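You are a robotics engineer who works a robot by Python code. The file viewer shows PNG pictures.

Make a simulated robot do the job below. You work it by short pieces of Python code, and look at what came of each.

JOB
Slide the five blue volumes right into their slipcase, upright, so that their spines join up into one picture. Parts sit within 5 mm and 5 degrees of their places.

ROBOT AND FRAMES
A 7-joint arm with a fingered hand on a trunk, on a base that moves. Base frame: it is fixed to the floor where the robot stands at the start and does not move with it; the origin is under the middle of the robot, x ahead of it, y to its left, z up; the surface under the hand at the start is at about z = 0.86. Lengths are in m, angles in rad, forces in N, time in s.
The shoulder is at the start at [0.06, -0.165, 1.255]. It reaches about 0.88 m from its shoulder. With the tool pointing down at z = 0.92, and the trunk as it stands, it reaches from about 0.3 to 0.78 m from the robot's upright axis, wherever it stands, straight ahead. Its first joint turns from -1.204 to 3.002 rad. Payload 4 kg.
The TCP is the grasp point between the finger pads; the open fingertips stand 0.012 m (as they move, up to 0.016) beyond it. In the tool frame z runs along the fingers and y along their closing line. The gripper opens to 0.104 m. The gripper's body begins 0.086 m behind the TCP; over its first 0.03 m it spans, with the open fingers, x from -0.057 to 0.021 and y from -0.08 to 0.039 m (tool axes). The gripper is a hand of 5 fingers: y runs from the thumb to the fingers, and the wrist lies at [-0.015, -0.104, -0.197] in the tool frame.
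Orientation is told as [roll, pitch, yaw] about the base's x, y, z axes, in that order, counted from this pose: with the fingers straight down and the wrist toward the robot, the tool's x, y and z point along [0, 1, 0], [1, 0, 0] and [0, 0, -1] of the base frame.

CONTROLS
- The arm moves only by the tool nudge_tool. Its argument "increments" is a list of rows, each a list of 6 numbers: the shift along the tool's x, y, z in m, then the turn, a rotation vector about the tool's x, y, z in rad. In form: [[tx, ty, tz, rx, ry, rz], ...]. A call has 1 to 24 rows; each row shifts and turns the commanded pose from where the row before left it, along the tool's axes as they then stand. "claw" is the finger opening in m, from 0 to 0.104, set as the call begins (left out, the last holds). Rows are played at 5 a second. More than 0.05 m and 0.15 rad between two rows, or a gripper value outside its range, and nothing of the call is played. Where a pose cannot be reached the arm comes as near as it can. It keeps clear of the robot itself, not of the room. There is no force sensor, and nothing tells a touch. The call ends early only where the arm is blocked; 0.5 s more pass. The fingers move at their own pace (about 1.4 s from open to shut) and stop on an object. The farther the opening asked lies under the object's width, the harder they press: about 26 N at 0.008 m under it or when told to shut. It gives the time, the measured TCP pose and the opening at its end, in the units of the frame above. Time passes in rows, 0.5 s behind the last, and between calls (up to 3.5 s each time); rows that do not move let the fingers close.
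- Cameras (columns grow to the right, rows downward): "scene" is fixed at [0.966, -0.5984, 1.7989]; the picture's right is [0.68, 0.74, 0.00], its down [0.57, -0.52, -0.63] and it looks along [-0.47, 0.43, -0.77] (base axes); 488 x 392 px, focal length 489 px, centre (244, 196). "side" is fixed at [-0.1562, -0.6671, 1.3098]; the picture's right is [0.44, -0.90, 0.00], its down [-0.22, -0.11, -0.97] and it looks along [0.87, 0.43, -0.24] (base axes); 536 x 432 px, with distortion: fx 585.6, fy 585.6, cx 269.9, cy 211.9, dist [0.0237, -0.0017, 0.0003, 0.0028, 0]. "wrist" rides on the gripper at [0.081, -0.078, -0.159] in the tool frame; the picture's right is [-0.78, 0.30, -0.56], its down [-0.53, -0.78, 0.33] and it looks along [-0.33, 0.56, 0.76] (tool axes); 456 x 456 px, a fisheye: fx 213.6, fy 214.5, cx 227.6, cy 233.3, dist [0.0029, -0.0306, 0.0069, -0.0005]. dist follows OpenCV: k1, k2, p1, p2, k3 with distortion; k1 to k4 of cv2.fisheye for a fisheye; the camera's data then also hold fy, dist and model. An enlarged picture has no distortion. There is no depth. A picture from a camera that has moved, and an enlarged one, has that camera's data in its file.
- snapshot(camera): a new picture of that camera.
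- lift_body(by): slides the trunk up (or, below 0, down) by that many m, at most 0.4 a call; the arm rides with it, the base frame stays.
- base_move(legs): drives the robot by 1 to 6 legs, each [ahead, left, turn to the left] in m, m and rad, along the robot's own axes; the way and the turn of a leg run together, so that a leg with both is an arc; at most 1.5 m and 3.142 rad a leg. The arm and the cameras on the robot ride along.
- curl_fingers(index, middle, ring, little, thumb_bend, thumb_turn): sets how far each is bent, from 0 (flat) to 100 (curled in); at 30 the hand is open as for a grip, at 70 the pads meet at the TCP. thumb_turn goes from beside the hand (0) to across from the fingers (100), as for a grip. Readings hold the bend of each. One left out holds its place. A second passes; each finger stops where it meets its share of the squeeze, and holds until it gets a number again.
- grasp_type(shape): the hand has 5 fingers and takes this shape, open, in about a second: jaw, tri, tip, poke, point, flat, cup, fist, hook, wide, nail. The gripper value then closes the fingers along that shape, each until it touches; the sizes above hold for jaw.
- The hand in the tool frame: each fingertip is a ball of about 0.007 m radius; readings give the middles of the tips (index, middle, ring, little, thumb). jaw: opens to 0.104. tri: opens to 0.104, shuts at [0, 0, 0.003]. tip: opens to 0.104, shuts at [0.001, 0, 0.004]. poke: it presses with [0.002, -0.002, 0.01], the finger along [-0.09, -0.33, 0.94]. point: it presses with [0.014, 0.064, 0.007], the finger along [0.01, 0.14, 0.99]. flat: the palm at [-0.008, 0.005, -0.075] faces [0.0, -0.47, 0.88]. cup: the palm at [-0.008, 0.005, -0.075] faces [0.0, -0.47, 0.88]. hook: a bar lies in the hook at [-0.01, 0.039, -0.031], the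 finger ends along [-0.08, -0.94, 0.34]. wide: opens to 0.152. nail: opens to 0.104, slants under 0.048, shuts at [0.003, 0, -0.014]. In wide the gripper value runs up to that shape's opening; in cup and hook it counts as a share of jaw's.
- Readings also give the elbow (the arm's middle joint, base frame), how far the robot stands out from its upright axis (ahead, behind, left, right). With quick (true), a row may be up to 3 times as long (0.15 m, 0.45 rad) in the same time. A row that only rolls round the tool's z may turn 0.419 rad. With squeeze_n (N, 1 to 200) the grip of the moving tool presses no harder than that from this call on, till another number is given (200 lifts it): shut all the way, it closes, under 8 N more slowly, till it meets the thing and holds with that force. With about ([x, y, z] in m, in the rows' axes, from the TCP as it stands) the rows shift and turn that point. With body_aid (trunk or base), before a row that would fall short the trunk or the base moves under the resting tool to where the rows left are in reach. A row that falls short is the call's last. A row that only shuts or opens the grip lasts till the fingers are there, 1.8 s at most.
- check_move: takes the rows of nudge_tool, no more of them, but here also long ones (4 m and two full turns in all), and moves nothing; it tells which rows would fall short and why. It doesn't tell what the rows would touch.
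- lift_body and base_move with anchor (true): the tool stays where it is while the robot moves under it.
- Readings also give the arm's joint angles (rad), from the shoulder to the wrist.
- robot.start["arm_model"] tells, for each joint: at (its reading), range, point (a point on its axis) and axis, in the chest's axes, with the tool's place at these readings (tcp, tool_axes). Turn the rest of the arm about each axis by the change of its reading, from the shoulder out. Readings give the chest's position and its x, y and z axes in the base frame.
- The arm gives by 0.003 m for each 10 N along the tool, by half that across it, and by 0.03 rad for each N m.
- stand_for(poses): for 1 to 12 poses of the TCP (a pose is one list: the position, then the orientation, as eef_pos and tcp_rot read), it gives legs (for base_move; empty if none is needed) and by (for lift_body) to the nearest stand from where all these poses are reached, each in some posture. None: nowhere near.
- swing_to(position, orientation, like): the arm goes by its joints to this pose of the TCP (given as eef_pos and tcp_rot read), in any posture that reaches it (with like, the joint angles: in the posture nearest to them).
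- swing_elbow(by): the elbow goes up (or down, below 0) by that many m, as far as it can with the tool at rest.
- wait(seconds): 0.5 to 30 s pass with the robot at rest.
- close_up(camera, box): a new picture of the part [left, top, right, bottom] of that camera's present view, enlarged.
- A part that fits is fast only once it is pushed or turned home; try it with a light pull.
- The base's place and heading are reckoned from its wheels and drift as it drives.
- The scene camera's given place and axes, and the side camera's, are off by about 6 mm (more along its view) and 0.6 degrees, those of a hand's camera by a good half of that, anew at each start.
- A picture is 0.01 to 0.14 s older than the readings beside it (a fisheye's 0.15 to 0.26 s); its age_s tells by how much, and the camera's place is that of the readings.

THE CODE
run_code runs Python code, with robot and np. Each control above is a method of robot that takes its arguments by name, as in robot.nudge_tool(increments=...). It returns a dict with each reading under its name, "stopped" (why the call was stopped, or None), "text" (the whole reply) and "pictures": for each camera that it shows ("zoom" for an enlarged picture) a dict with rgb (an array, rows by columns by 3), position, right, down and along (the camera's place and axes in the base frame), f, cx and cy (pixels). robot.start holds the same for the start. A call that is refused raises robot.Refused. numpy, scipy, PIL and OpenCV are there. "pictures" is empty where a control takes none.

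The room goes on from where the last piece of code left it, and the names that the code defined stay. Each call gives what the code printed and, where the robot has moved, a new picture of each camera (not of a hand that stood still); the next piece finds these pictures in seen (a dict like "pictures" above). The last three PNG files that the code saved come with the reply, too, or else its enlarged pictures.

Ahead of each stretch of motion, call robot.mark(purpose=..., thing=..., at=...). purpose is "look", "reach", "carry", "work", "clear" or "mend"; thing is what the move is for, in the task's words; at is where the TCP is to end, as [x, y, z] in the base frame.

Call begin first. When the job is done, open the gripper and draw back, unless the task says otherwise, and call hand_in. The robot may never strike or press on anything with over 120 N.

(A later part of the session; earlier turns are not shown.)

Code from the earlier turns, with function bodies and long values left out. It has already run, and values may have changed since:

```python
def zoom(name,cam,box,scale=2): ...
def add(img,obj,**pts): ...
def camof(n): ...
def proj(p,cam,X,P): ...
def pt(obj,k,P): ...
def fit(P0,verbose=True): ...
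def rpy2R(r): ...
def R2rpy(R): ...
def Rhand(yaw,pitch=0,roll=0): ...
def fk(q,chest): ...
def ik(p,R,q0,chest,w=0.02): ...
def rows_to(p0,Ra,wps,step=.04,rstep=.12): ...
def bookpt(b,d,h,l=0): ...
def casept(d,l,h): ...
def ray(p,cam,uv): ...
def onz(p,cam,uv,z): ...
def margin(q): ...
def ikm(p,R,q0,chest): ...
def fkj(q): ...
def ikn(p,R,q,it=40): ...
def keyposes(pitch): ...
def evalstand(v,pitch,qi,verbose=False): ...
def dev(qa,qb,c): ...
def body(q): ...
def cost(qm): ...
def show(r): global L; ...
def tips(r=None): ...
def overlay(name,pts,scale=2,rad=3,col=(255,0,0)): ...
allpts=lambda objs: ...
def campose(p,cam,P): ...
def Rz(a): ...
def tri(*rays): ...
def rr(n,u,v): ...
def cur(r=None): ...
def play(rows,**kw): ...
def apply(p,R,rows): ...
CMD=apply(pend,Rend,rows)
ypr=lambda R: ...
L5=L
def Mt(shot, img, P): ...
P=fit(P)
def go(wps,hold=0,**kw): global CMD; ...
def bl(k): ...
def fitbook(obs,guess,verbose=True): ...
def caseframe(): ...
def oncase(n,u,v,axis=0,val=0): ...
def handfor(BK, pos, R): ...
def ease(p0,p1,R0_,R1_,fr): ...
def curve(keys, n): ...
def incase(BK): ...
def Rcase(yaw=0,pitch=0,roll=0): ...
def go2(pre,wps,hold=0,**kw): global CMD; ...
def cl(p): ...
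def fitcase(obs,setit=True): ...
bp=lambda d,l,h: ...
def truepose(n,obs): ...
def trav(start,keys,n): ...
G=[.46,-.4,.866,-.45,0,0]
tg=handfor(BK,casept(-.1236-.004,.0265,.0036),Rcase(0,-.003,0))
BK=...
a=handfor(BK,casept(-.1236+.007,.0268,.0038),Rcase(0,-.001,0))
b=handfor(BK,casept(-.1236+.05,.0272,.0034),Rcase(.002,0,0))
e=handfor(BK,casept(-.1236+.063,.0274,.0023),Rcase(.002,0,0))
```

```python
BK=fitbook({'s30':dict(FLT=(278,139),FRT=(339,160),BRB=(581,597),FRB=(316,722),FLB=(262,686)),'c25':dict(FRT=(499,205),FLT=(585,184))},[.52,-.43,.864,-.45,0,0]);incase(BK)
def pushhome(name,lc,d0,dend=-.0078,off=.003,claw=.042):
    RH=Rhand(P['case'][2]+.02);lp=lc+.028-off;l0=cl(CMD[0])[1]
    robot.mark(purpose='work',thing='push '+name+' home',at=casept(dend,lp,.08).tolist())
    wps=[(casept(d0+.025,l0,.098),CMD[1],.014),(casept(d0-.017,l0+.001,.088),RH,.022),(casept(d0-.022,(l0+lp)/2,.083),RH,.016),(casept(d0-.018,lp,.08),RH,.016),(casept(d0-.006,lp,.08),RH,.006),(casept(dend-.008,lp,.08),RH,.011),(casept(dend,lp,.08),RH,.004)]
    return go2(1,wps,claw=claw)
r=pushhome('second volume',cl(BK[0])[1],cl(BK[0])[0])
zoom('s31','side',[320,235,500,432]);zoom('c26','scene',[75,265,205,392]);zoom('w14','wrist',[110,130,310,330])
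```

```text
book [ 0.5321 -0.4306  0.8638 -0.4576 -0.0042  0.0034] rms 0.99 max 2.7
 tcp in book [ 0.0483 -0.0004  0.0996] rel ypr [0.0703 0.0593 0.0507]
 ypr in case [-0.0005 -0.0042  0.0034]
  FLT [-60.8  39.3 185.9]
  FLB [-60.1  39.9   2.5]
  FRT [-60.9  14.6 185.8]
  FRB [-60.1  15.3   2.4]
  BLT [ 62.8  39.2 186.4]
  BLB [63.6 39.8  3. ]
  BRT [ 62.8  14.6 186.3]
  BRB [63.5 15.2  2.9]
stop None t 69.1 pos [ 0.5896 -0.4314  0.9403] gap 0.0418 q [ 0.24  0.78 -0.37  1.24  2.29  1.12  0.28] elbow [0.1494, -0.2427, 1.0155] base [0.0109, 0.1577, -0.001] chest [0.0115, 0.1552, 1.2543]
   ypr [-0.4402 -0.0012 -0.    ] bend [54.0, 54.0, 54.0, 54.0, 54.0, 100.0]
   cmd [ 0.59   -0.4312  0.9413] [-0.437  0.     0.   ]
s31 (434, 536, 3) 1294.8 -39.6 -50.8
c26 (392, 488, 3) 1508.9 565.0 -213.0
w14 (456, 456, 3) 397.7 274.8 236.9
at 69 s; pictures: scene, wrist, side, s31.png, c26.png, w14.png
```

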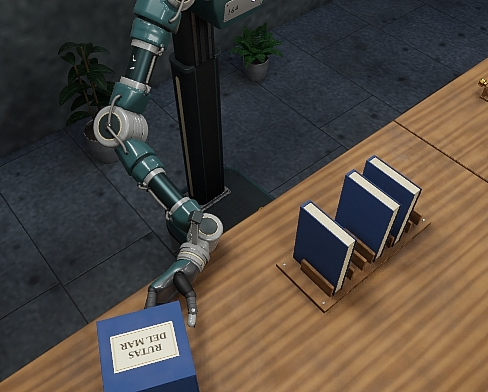

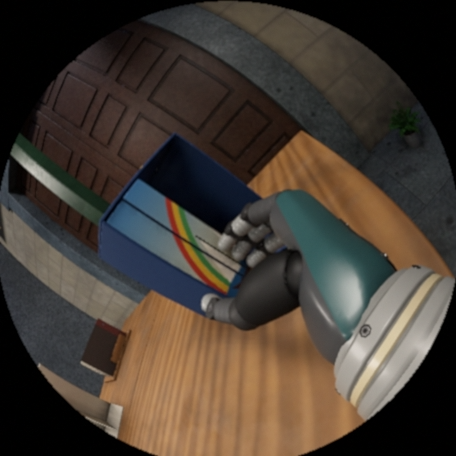

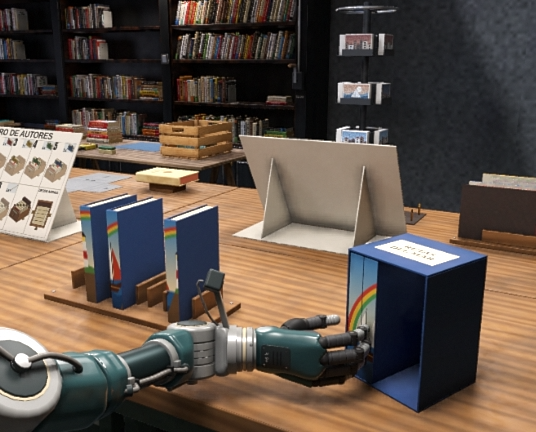

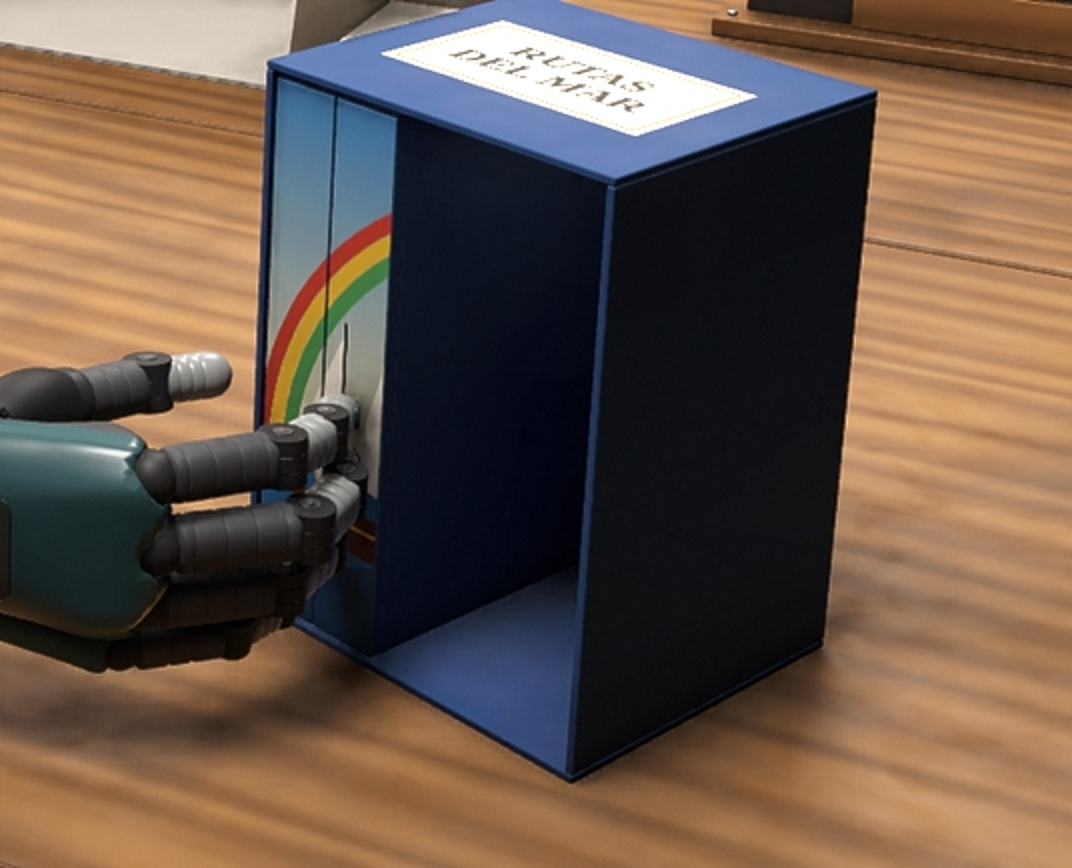

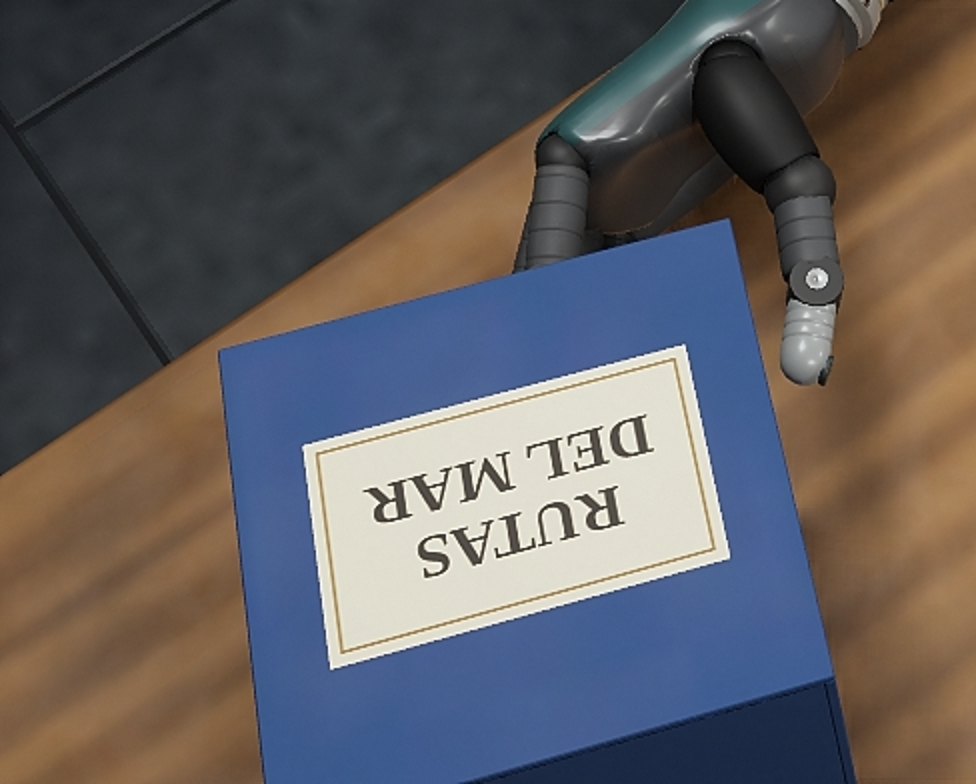

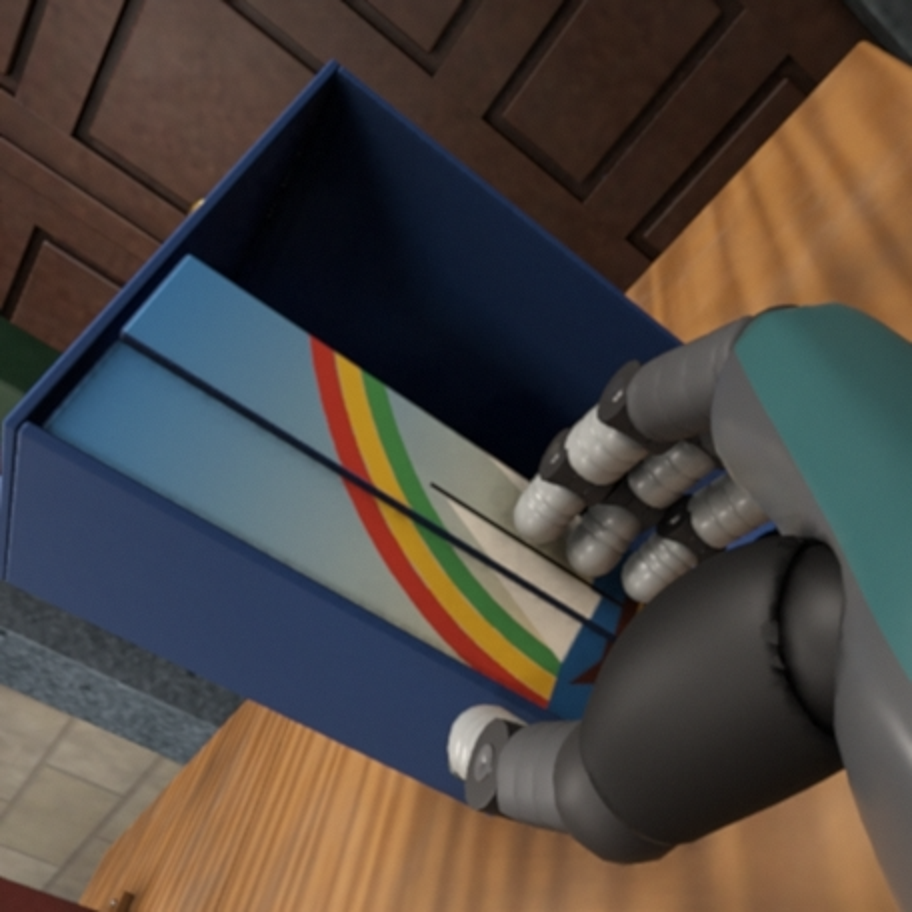

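```python
fitcase({'s31':dict(FLT=(267,63),FRT=(614,180),BRT=(877,91),FRB=(572,783),BRB=(823,646),FL=(382,54),FR=(636,136),BR=(757,97),BL=(501,21)),'c26':dict(FRT=(218,351),FLT=(730,218),BLT=(834,677),FL=(686,345),FR=(303,446),BR=(331,669),BL=(731,557))})
print(oncase('s31',373,656,2,.003).round(4),oncase('s31',576,564,2,.003).round(4),oncase('s31',397,118,2,.186).round(4))
p5,R5=cur(L5);p5=np.array([0.5920,-0.04896,0.9670])
for u,v in[(517,330),(550,305),(583,350),(612,395),(510,280),(460,235)]:
    c_,d=rr('c5',u,v);c_=R5.T@(c_-p5);d=R5.T@d;print((u,v),(c_+d*(0-c_[0])/d[0]).round(4))
```

```text
case [ 0.5741 -0.4817 -0.4573] rms 1.1 centre moved (start frame, mm) [12.  15.7  0. ] turn deg -3.87
[0.0028 0.0137 0.003 ] [0.1037 0.0126 0.003 ] [0.0016 0.0139 0.186 ]
(517, 330) [ 0.     -0.0456 -0.0558]
(550, 305) [ 0.     -0.0572 -0.0563]
(583, 350) [ 0.     -0.0531 -0.0414]
(612, 395) [ 0.     -0.0483 -0.0274]
(510, 280) [ 0.     -0.0556 -0.068 ]
(460, 235) [-0.     -0.0567 -0.086 ]
at 69 s; pictures: none, as the robot has not moved
```

```python
RH=Rhand(P['case'][2]+.02);RCc=Rhand(P['C'][2]+.03)
robot.mark(purpose='reach',thing='third volume (red sail)',at=bookpt('C',.044,.099,-.0025).tolist())
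l0=cl(CMD[0])[1]
keys=[CMD,(casept(-.045,l0+.012,.088),RH),(np.array([.548,-.2,.966]),Rhand(-.25)),(np.array([.552,-.035,.972]),RCc),(bookpt('C',-.04,.099,-.004),RCc),(bookpt('C',-.018,.099,-.0025),RCc)]
wp=curve(keys,15)+[(bookpt('C',.03,.099,-.0025),RCc,.016),(bookpt('C',.044,.099,-.0025),RCc,.008)]
wp[13]=(bookpt('C',-.034,.099,-.003),RCc,.05)
rows=rows_to(*CMD,wp);print(len(rows));print(np.array([w[0] for w in wp]).round(3));ck=robot.check_move(increments=rows)['text'];print(ck)
```

```text
20
[[ 0.581 -0.425  0.944]
 [ 0.564 -0.408  0.949]
 [ 0.558 -0.378  0.953]
 [ 0.554 -0.34   0.957]
 [ 0.551 -0.3    0.96 ]
 [ 0.549 -0.259  0.963]
 [ 0.548 -0.218  0.965]
 [ 0.548 -0.18   0.967]
 [ 0.548 -0.143  0.969]
 [ 0.549 -0.106  0.97 ]
 [ 0.55  -0.068  0.971]
 [ 0.552 -0.03   0.972]
 [ 0.567  0.009  0.972]
 [ 0.578  0.013  0.972]
 [ 0.594  0.013  0.972]
 [ 0.642  0.011  0.972]
 [ 0.656  0.01   0.972]]
every row is in reach
fingertips at the last pose, as now bent (base frame): [[0.66, -0.018, 0.978], [0.66, -0.018, 0.961], [0.657, -0.018, 0.945], [0.643, -0.02, 0.93], [0.66, 0.039, 0.972]]
at 69 s; pictures: scene, wrist, side
```

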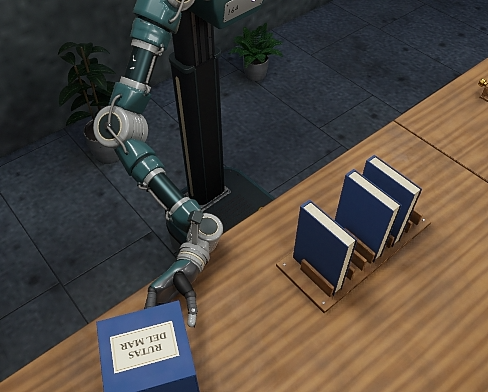

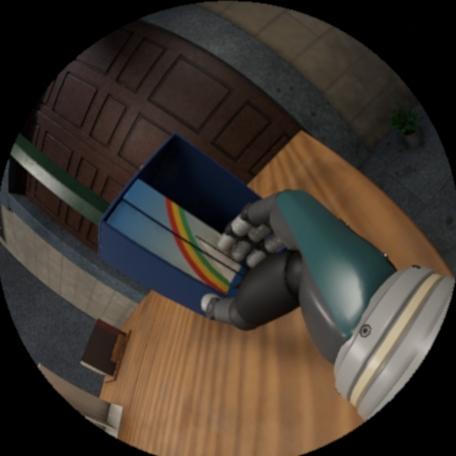

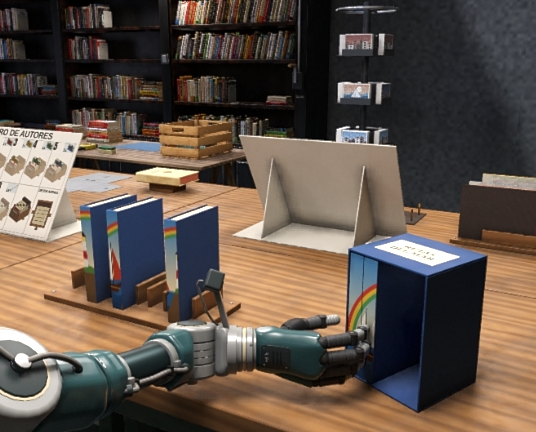

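```python
r=go(wp,claw=.039)
if not r['stopped']:
    r=go([],hold=2,claw=0.0);print(r['fingertips'])
zoom('c27','scene',[295,130,435,280]);overlay('c27',allpts('BCE'))
```

```text
stop None t 73.5 pos [0.6575 0.0096 0.9725] gap 0.0378 q [ 0.4   0.28 -0.76  1.52  2.05  1.38 -0.06] elbow [0.2141, -0.0823, 0.9576] base [0.0109, 0.1577, -0.001] chest [0.0126, 0.1567, 1.2564]
   ypr [-0.0172 -0.0012  0.002 ] bend [55.0, 55.0, 55.0, 55.0, 55.0, 100.0]
   cmd [0.6561 0.0102 0.9724] [-0.0155  0.      0.    ]
stop None t 75.0 pos [0.6573 0.0091 0.9726] gap 0.0182 q [ 0.4   0.28 -0.76  1.52  2.05  1.38 -0.07] elbow [0.2148, -0.0839, 0.9578] base [0.0109, 0.1577, -0.001] chest [0.0125, 0.1564, 1.2564]
   ypr [-0.0202 -0.0002 -0.004 ] bend [63.0, 63.0, 63.0, 66.0, 60.0, 100.0]
   cmd [0.6561 0.0102 0.9724] [-0.0155  0.      0.    ]
[[0.0056, 0.016, 0.004], [-0.0111, 0.016, 0.0039], [-0.0273, 0.0164, 0.0003], [-0.0425, 0.0151, -0.0118], [0.0003, -0.0193, 0.0035]]
c27 (392, 488, 3) 1277.5 -72.2 172.5
at 75 s; pictures: scene, wrist, side, c27.png
```

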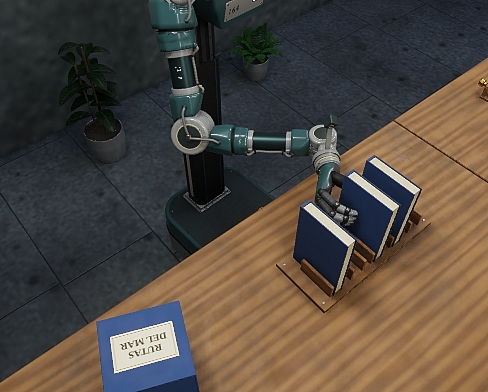

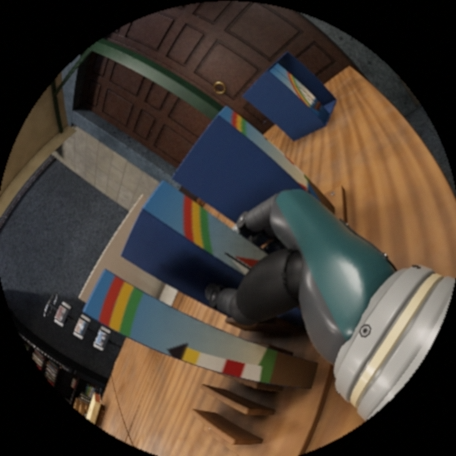

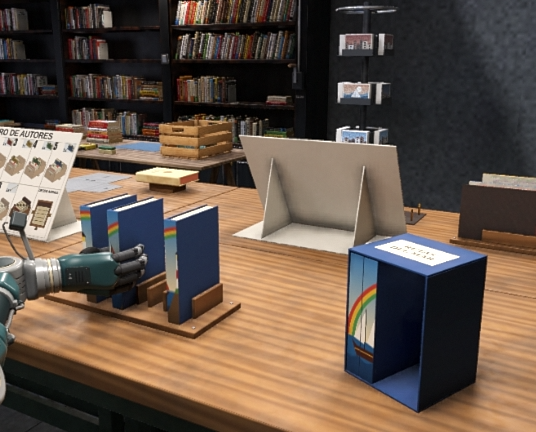

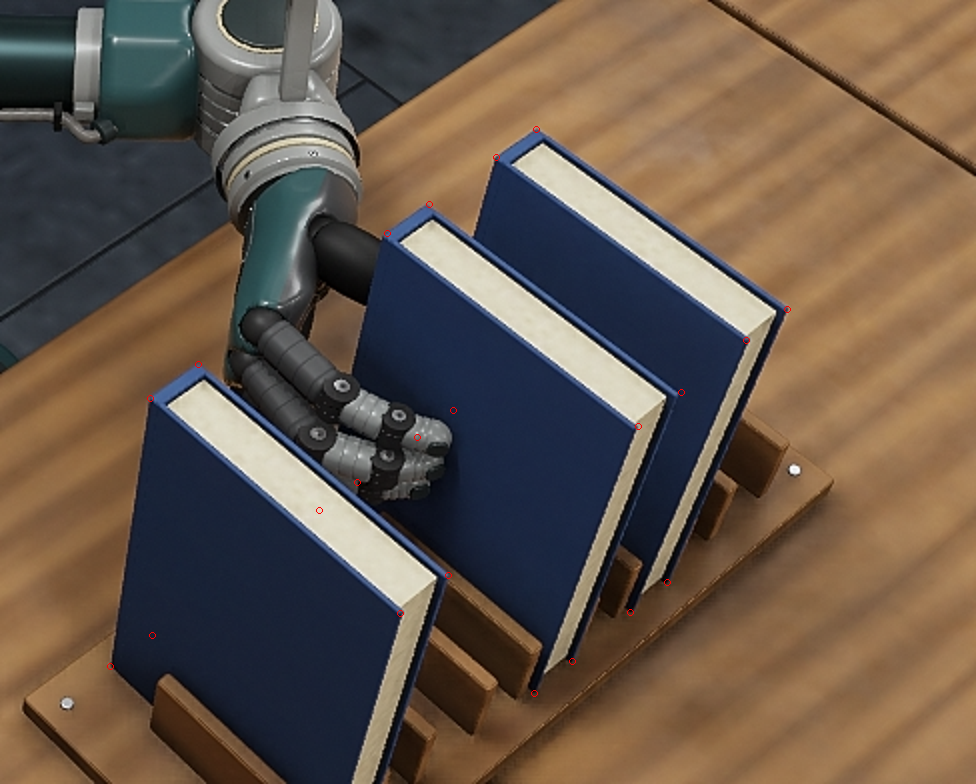

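```python
def carry(b,name,lc,loff,yoff,n,dgrip=.044):
    yb=P[b][2];yc=P['case'][2]
    robot.mark(purpose='carry',thing=name,at=casept(-.014,lc+loff,.101).tolist())
    pre=(casept(-.1236-.016+dgrip,lc+loff,.1065),Rhand(yc+yoff,-.035,-.048))
    pull=[(bookpt(b,d,h,loff),Rhand(yb+yoff,-.035*f,-.048*min(1,f*1.6)),.05) for d,h,f in[(dgrip-.007,.1005,.3),(.02,.104,.6),(-.004,.107,.9),(-.031,.109,1),(-.058,.11,1),(-.084,.111,1),(-.104,.112,1)]]
    p0=pull[-1][0]
    wp=pull+trav(pull[-1],[(p0+[-.014,-.04,0],Rhand(yb+yoff-.03,-.035,-.048)),(np.array([.483,-.36,.974]),Rhand(-.39,-.035,-.048)),pre],n)
    rows=rows_to(*CMD,wp);ck=robot.check_move(increments=rows)['text'];print(len(rows),ck[:40])
    if ck.startswith('every'): return go(wp)
    print(ck)
r=carry('C','third volume (red sail)',0.0,-.0025,.025,14);print(r['fingertips'])
zoom('s32','side',[270,235,450,432]);zoom('c28','scene',[65,225,185,345])
```

```text
21 every row is in reach
fingertips at the 
stop None t 80.3 pos [ 0.4866 -0.4406  0.9663] gap 0.0172 q [-0.16  1.03 -0.29  1.59  2.37  1.3   0.4 ] elbow [0.0586, -0.2942, 1.0763] base [0.0109, 0.1577, -0.001] chest [0.0116, 0.1539, 1.2564]
   ypr [-0.4309 -0.0282 -0.048 ] bend [63.0, 64.0, 64.0, 67.0, 61.0, 100.0]
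   cmd [ 0.4872 -0.4418  0.9678] [-0.4323 -0.035  -0.048 ]
[[0.0056, 0.016, 0.004], [-0.0111, 0.016, 0.0039], [-0.0281, 0.0148, -0.0001], [-0.043, 0.0148, -0.0123], [0.0003, -0.0193, 0.0035]]
s32 (434, 536, 3) 1294.3 70.0 -50.9
c28 (392, 488, 3) 1596.9 632.7 -94.7
at 80 s; pictures: scene, wrist, side, s32.png, c28.png
```

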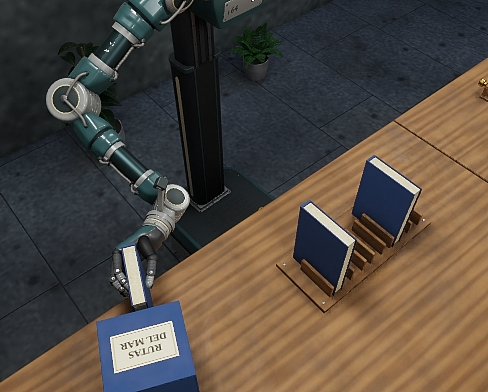

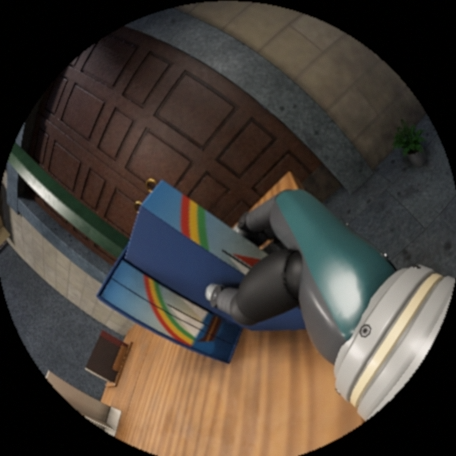

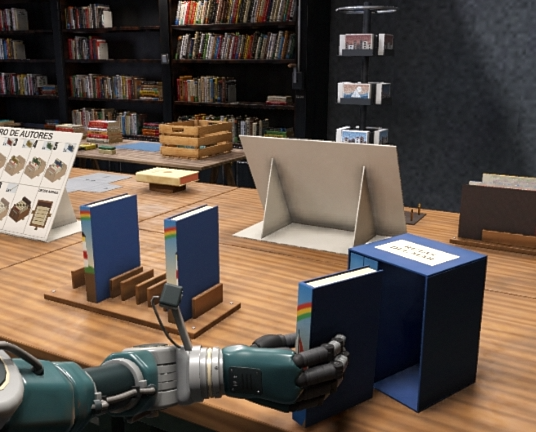

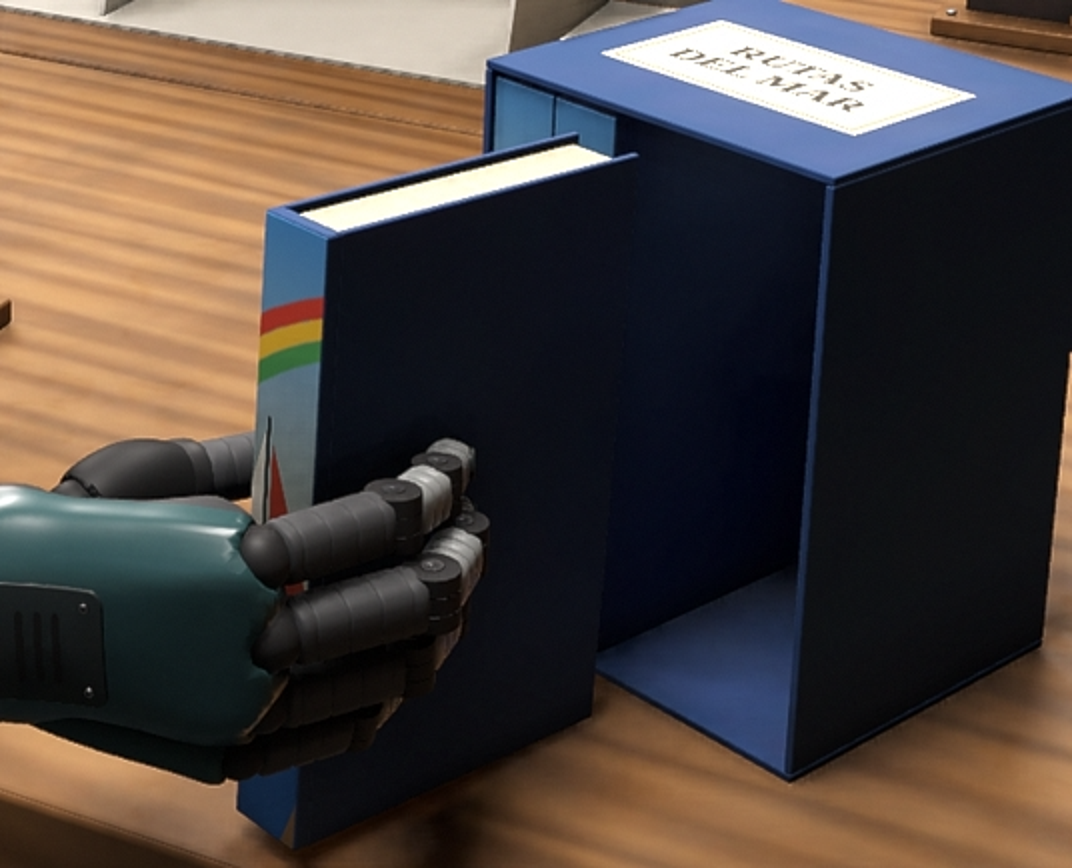

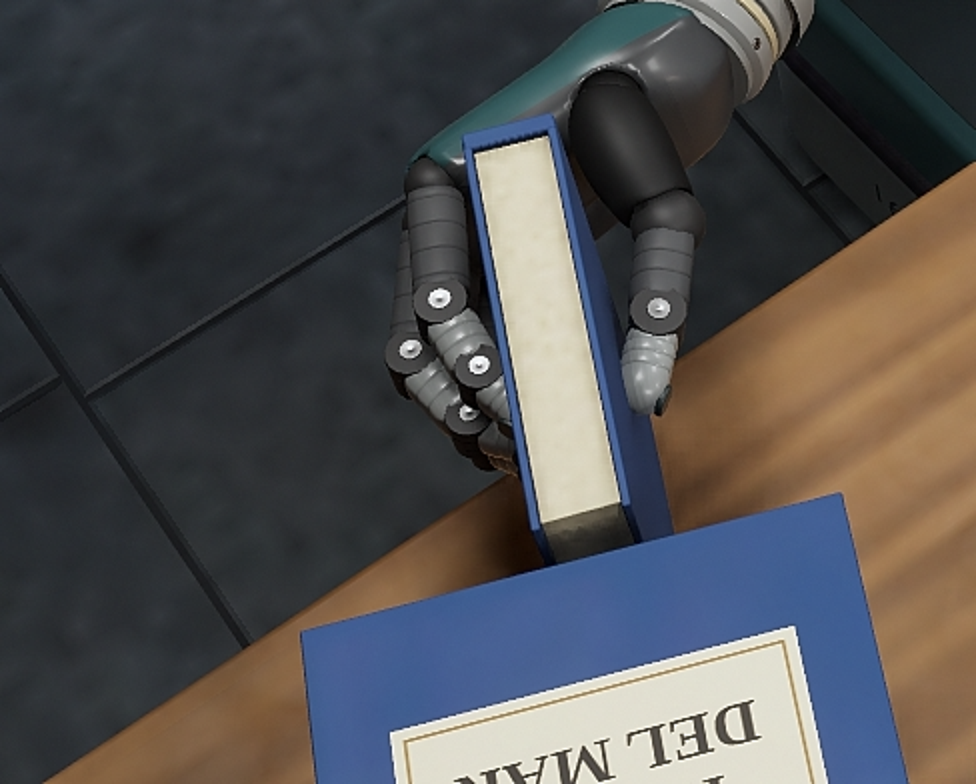

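```python
BK=fitbook({'s32':dict(FLT=(267,210),FRT=(329,236),BLT=(577,133),BRT=(638,155),BRB=(591,714),FRB=(293,850),FLB=(236,809)),'c28':dict(FRT=(462,136),FLT=(553,115),BRT=(532,531),BLT=(631,504))},[.45,-.42,.866,-.45,0,0]);incase(BK)
tg=handfor(BK,casept(-.1236-.004,-.0003,.0035),Rcase(0,-.002,0));print(tg[0]-CMD[0],ypr(tg[1]))
assert np.linalg.norm(tg[0]-CMD[0])<.025
r=go(ease(CMD[0],tg[0],CMD[1],tg[1],[.35,.78,1]))
zoom('s33','side',[270,235,450,432]);zoom('c29','scene',[65,225,185,345])
```

```text
book [ 0.4454 -0.415   0.8668 -0.4468  0.0339  0.0096] rms 1.12 max 2.9
 tcp in book [ 0.0458 -0.005   0.1027] rel ypr [-0.0112  0.0695  0.0573]
 ypr in case [0.0105 0.0339 0.0096]
  FLT [-138.8   13.6  188.8]
  FLB [-145.1   15.3    5.5]
  FRT [-138.6  -11.   188.6]
  FRB [-144.8   -9.3    5.3]
  BLT [-15.3  14.9 184.6]
  BLB [-21.5  16.6   1.3]
  BRT [-15.   -9.7 184.4]
  BRB [-21.3  -8.    1.1]
[ 0.01096808 -0.00855807 -0.00016157] [-0.44210707 -0.07078428 -0.05819382]
stop None t 81.3 pos [ 0.4971 -0.449   0.9662] gap 0.0172 q [-0.09  1.   -0.3   1.51  2.32  1.28  0.43] elbow [0.0681, -0.2889, 1.0649] base [0.0109, 0.1577, -0.001] chest [0.0117, 0.1539, 1.2564]
   ypr [-0.4404 -0.0681 -0.0561] bend [63.0, 64.0, 64.0, 67.0, 61.0, 100.0]
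   cmd [ 0.4982 -0.4503  0.9677] [-0.4421 -0.0708 -0.0582]
s33 (434, 536, 3) 1294.3 70.0 -50.9
c29 (392, 488, 3) 1596.9 632.7 -94.7
at 81 s; pictures: scene, wrist, side, s33.png, c29.png
```

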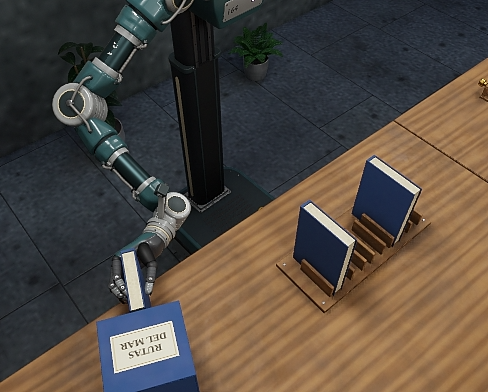

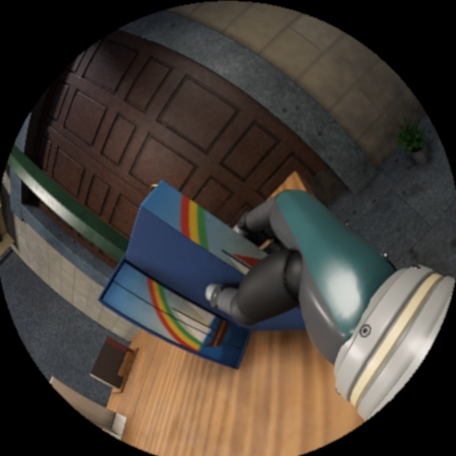

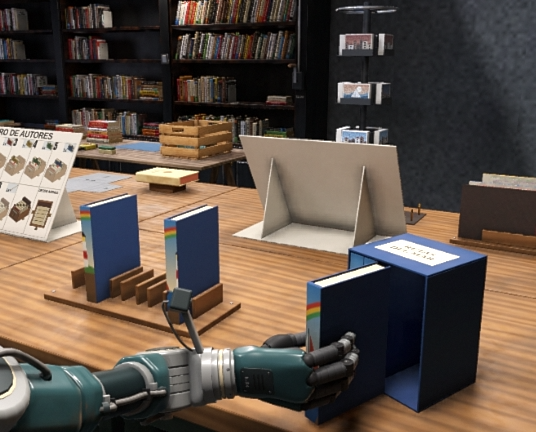

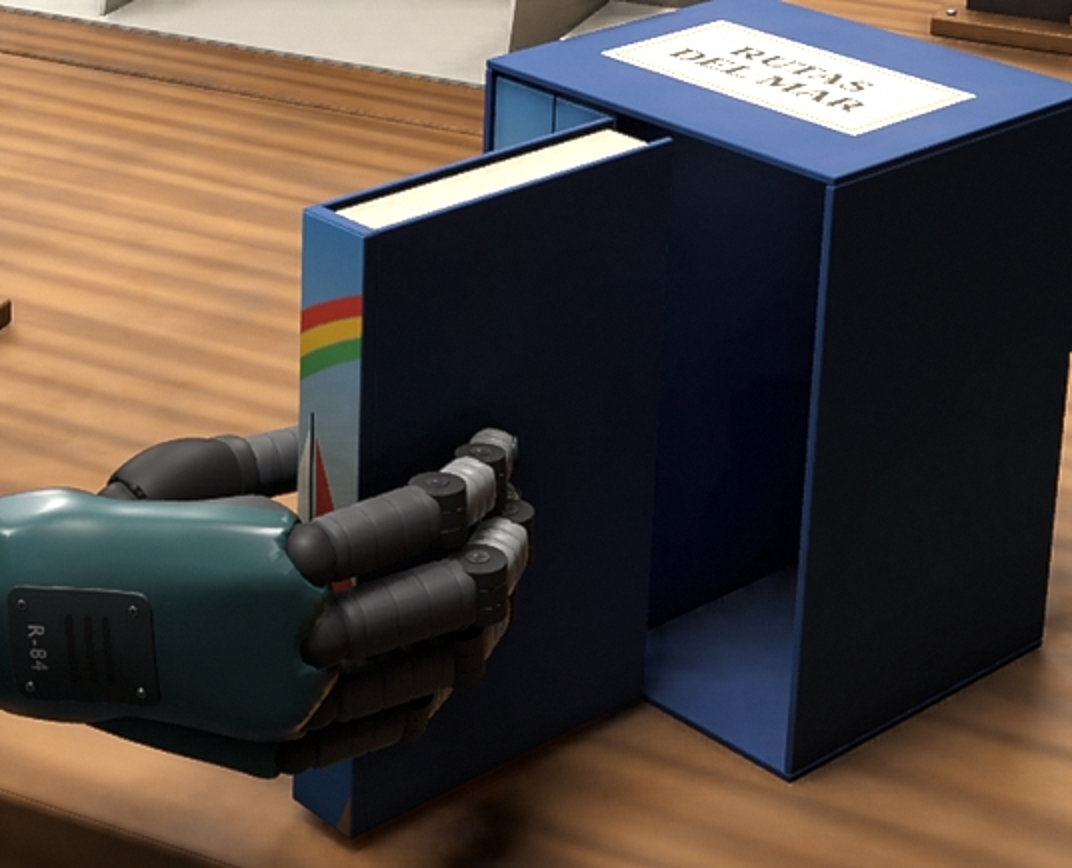

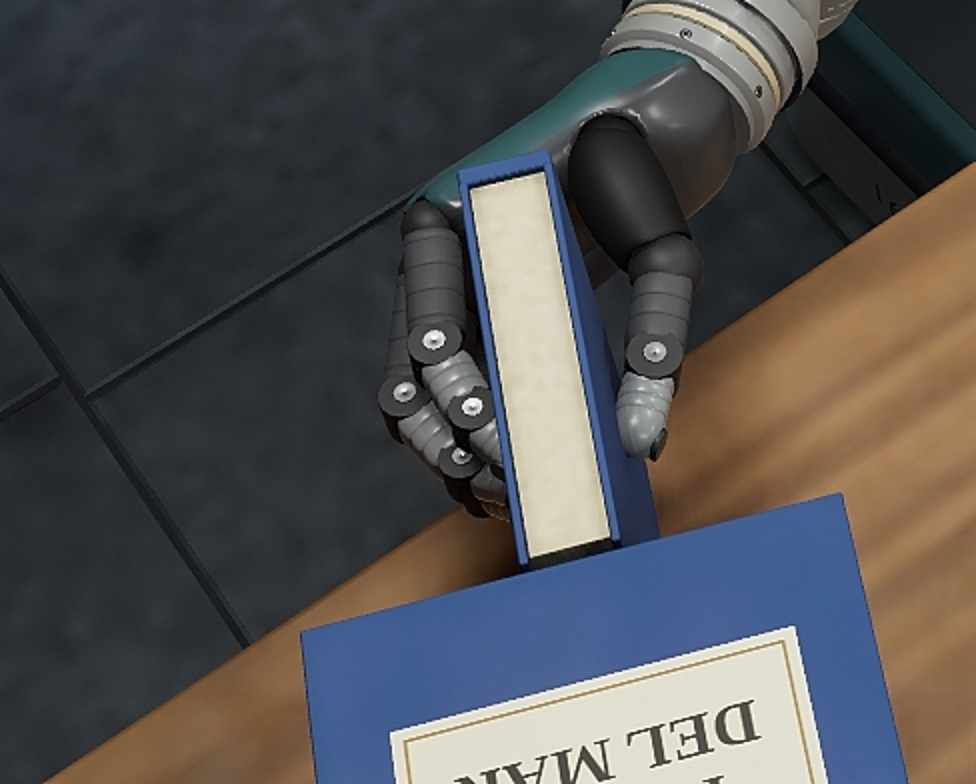

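```python
BK=fitbook({'s33':dict(FLT=(303,210),FRT=(365,236),BLT=(612,117),BRT=(673,139),BRB=(641,698),FRB=(351,839),FLB=(293,797)),'c29':dict(FRT=(457,171),FLT=(549,151),BRT=(521,568),BLT=(621,541))},[.45,-.42,.866,-.45,0,0]);incase(BK)
print(oncase('s32',616,117,0,.0025).round(4))
```

```text
book [ 0.4593 -0.4268  0.8653 -0.4544 -0.0027  0.0006] rms 1.53 max 3.5
 tcp in book [ 0.0456 -0.004   0.1022] rel ypr [-0.0083  0.0687  0.0581]
 ypr in case [ 0.0029 -0.0027  0.0006]
  FLT [-127.8   10.8  187.4]
  FLB [-127.3   10.9    4. ]
  FRT [-127.8  -13.8  187.4]
  FRB [-127.3  -13.7    4. ]
  BLT [ -4.2  11.2 187.7]
  BLB [-3.7 11.3  4.3]
  BRT [ -4.1 -13.5 187.7]
  BRB [ -3.6 -13.4   4.3]
[0.0025 0.0148 0.1858]
at 81 s; pictures: none, as the robot has not moved
```

```python
robot.mark(purpose='carry',thing='third volume into the slipcase',at=casept(-.012,-.002,.104).tolist())
a=handfor(BK,casept(-.1236+.008,-.0003,.0038),Rcase(0,-.001,0))
b=handfor(BK,casept(-.1236+.052,.0016,.0034),Rcase(.004,0,0))
e=handfor(BK,casept(-.1236+.0665,.0026,.0023),Rcase(.004,0,0))
r=go([(a[0],a[1],.0062),(b[0],b[1],.0112),(e[0],e[1],.0075)])
zoom('s34','side',[300,235,480,432]);zoom('c30','scene',[75,245,205,375])
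```

```text
stop None t 83.3 pos [ 0.5632 -0.4776  0.9661] gap 0.0164 q [ 0.19  0.91 -0.39  1.23  2.28  1.11  0.4 ] elbow [0.1304, -0.2657, 1.0449] base [0.0109, 0.1577, -0.001] chest [0.0114, 0.1533, 1.2538]
   ypr [-0.4437 -0.0641 -0.0541] bend [63.0, 64.0, 64.0, 67.0, 61.0, 100.0]
   cmd [ 0.5633 -0.4778  0.9659] [-0.441  -0.0681 -0.0588]
s34 (434, 536, 3) 1294.8 4.1 -50.9
c30 (392, 488, 3) 1474.1 557.6 -147.8
at 83 s; pictures: scene, wrist, side, s34.png, c30.png
```

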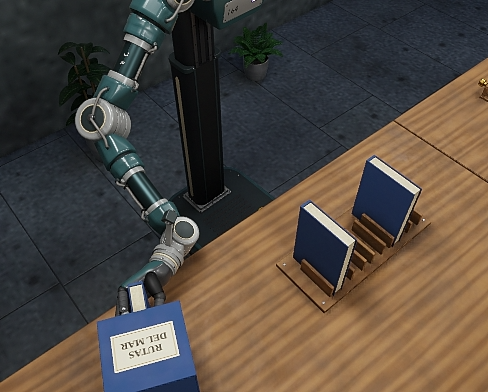

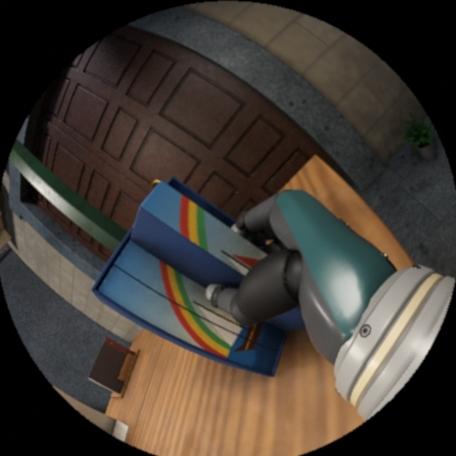

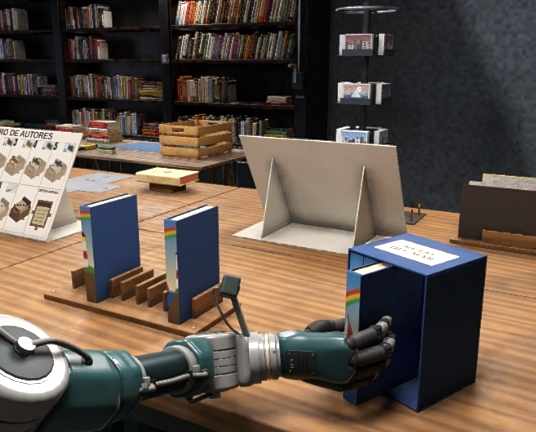

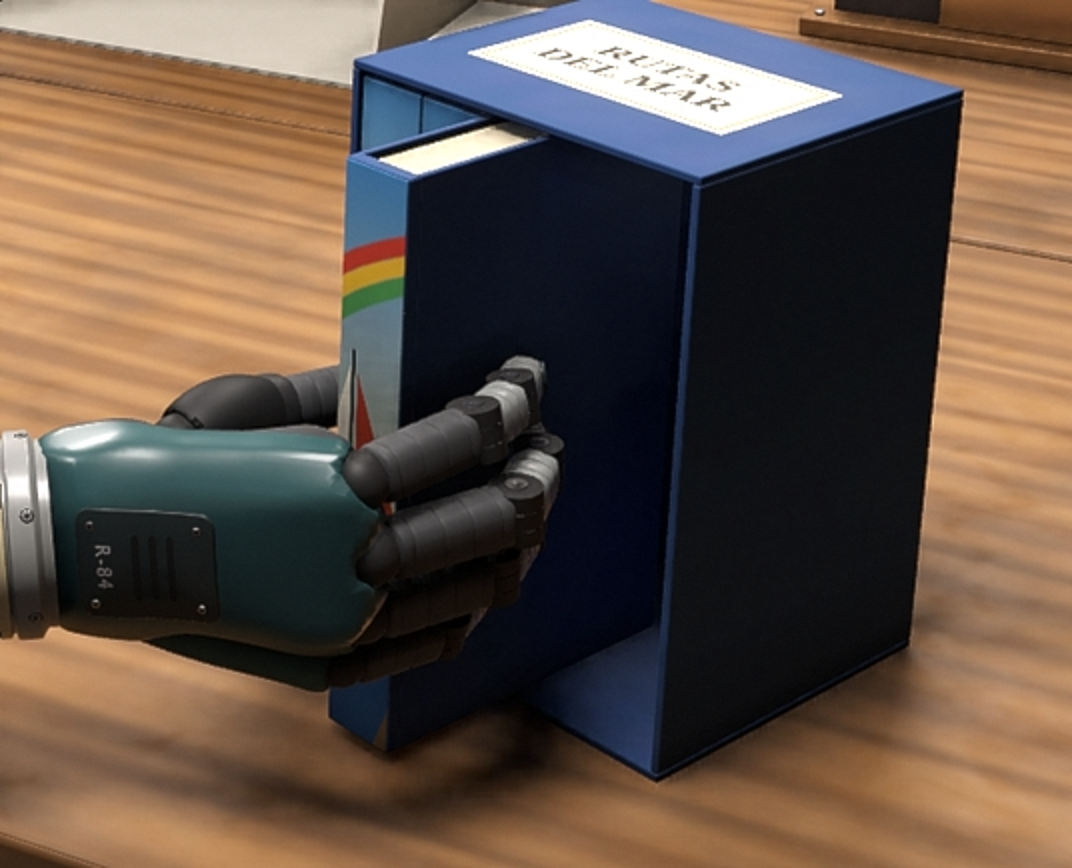

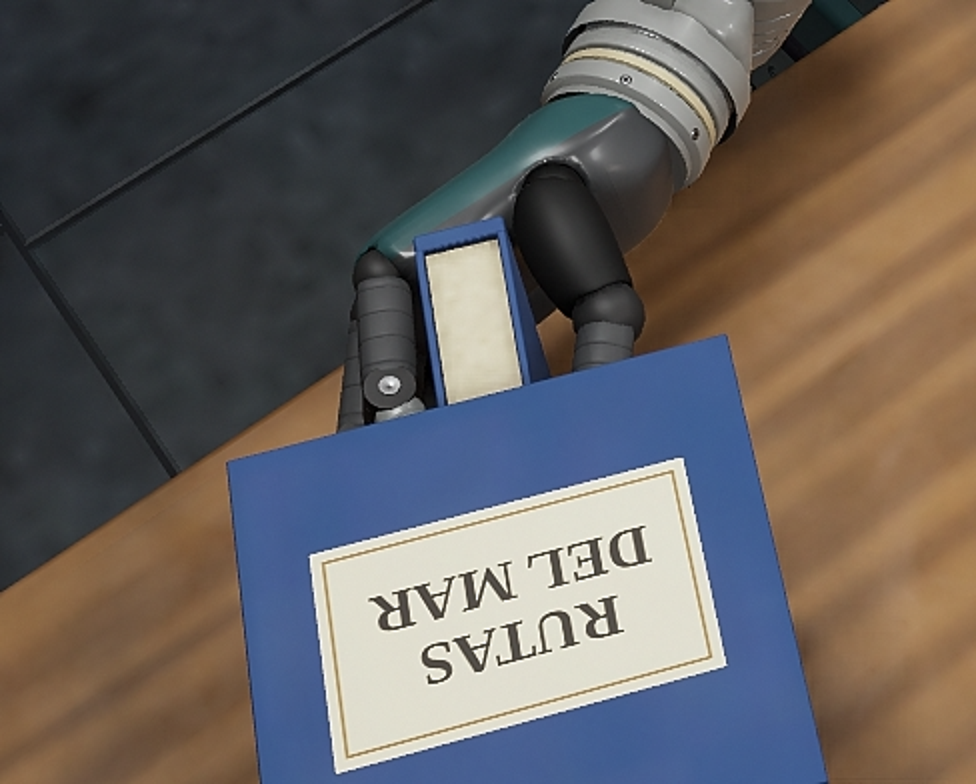

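```python
fitcase({'s34':dict(FLT=(354,62),FRT=(700,180),BRT=(964,91),FRB=(658,782),BRB=(909,645),FL=(468,53),FR=(722,135),BR=(843,96),BL=(588,20)),'c30':dict(FRT=(226,462),FLT=(726,334),FL=(683,458),FR=(309,555),BR=(337,773),BL=(727,666))})
BK=fitbook({'s34':dict(FLT=(347,157),FRT=(410,180),FRB=(386,753),FLB=(329,715)),'c30':dict(FRT=(414,238),FLT=(501,217))},[.52,-.45,.864,-.457,0,0]);incase(BK)
print([oncase('s34',u,v,2,.003).round(4) for u,v in[(540,682),(657,622)]])
def pushhome(name,lc,d0,dend=-.0078,off=.0025,drift=.001,claw=.042):
    RH=Rhand(P['case'][2]+.02);lp=lc+.028-off;l0=cl(CMD[0])[1]
    robot.mark(purpose='work',thing='push '+name+' home',at=casept(dend,lp+drift,.08).tolist())
    wps=[(casept(d0+.025,l0+.001,.1),CMD[1],.014),(casept(d0-.017,l0+.003,.088),RH,.022),(casept(d0-.022,(l0+lp)/2,.083),RH,.016),(casept(d0-.018,lp,.08),RH,.017),(casept(d0-.006,lp,.08),RH,.0061),(casept(dend-.008,lp+drift,.08),RH,.011),(casept(dend,lp+drift,.08),RH,.0041)]
    return go2(1,wps,claw=claw)
assert abs(cl(BK[0])[1]-.002)<.003
r=pushhome('third volume',cl(BK[0])[1],cl(BK[0])[0])
zoom('s35','side',[320,235,500,432]);zoom('c31','scene',[75,265,205,392]);zoom('w15','wrist',[90,130,290,330])
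```

```text
case [ 0.5744 -0.4813 -0.4584] rms 1.11 centre moved (start frame, mm) [12.1 16.1  0. ] turn deg -3.94
book [ 0.525  -0.4553  0.8641 -0.461  -0.0069  0.0012] rms 0.73 max 1.5
 tcp in book [ 0.045  -0.0029  0.1015] rel ypr [-0.0165  0.0622  0.0587]
 ypr in case [-0.0026 -0.0069  0.0012]
  FLT [-57.   13.5 186.2]
  FLB [-55.8  13.7   2.8]
  FRT [-57.1 -11.1 186.1]
  FRB [-55.8 -10.9   2.7]
  BLT [ 66.6  13.2 187. ]
  BLB [67.9 13.4  3.6]
  BRT [ 66.5 -11.4 187. ]
  BRB [ 67.8 -11.2   3.6]
[array([ 0.0111, -0.013 ,  0.003 ]), array([ 0.0704, -0.0117,  0.003 ])]
stop None t 88.0 pos [ 0.5804 -0.4525  0.9399] gap 0.0423 q [ 0.23  0.84 -0.4   1.22  2.32  1.11  0.33] elbow [0.1424, -0.2545, 1.0303] base [0.0109, 0.1577, -0.001] chest [0.0125, 0.1553, 1.254]
   ypr [-0.4432 -0.0052 -0.002 ] bend [54.0, 54.0, 53.0, 54.0, 54.0, 100.0]
   cmd [ 0.5797 -0.4528  0.9413] [-0.4384  0.      0.    ]
s35 (434, 536, 3) 1294.8 -39.6 -50.8
c31 (392, 488, 3) 1508.9 565.0 -213.0
w15 (456, 456, 3) 375.7 324.9 237.1
at 88 s; pictures: scene, wrist, side, s35.png, c31.png, w15.png
```

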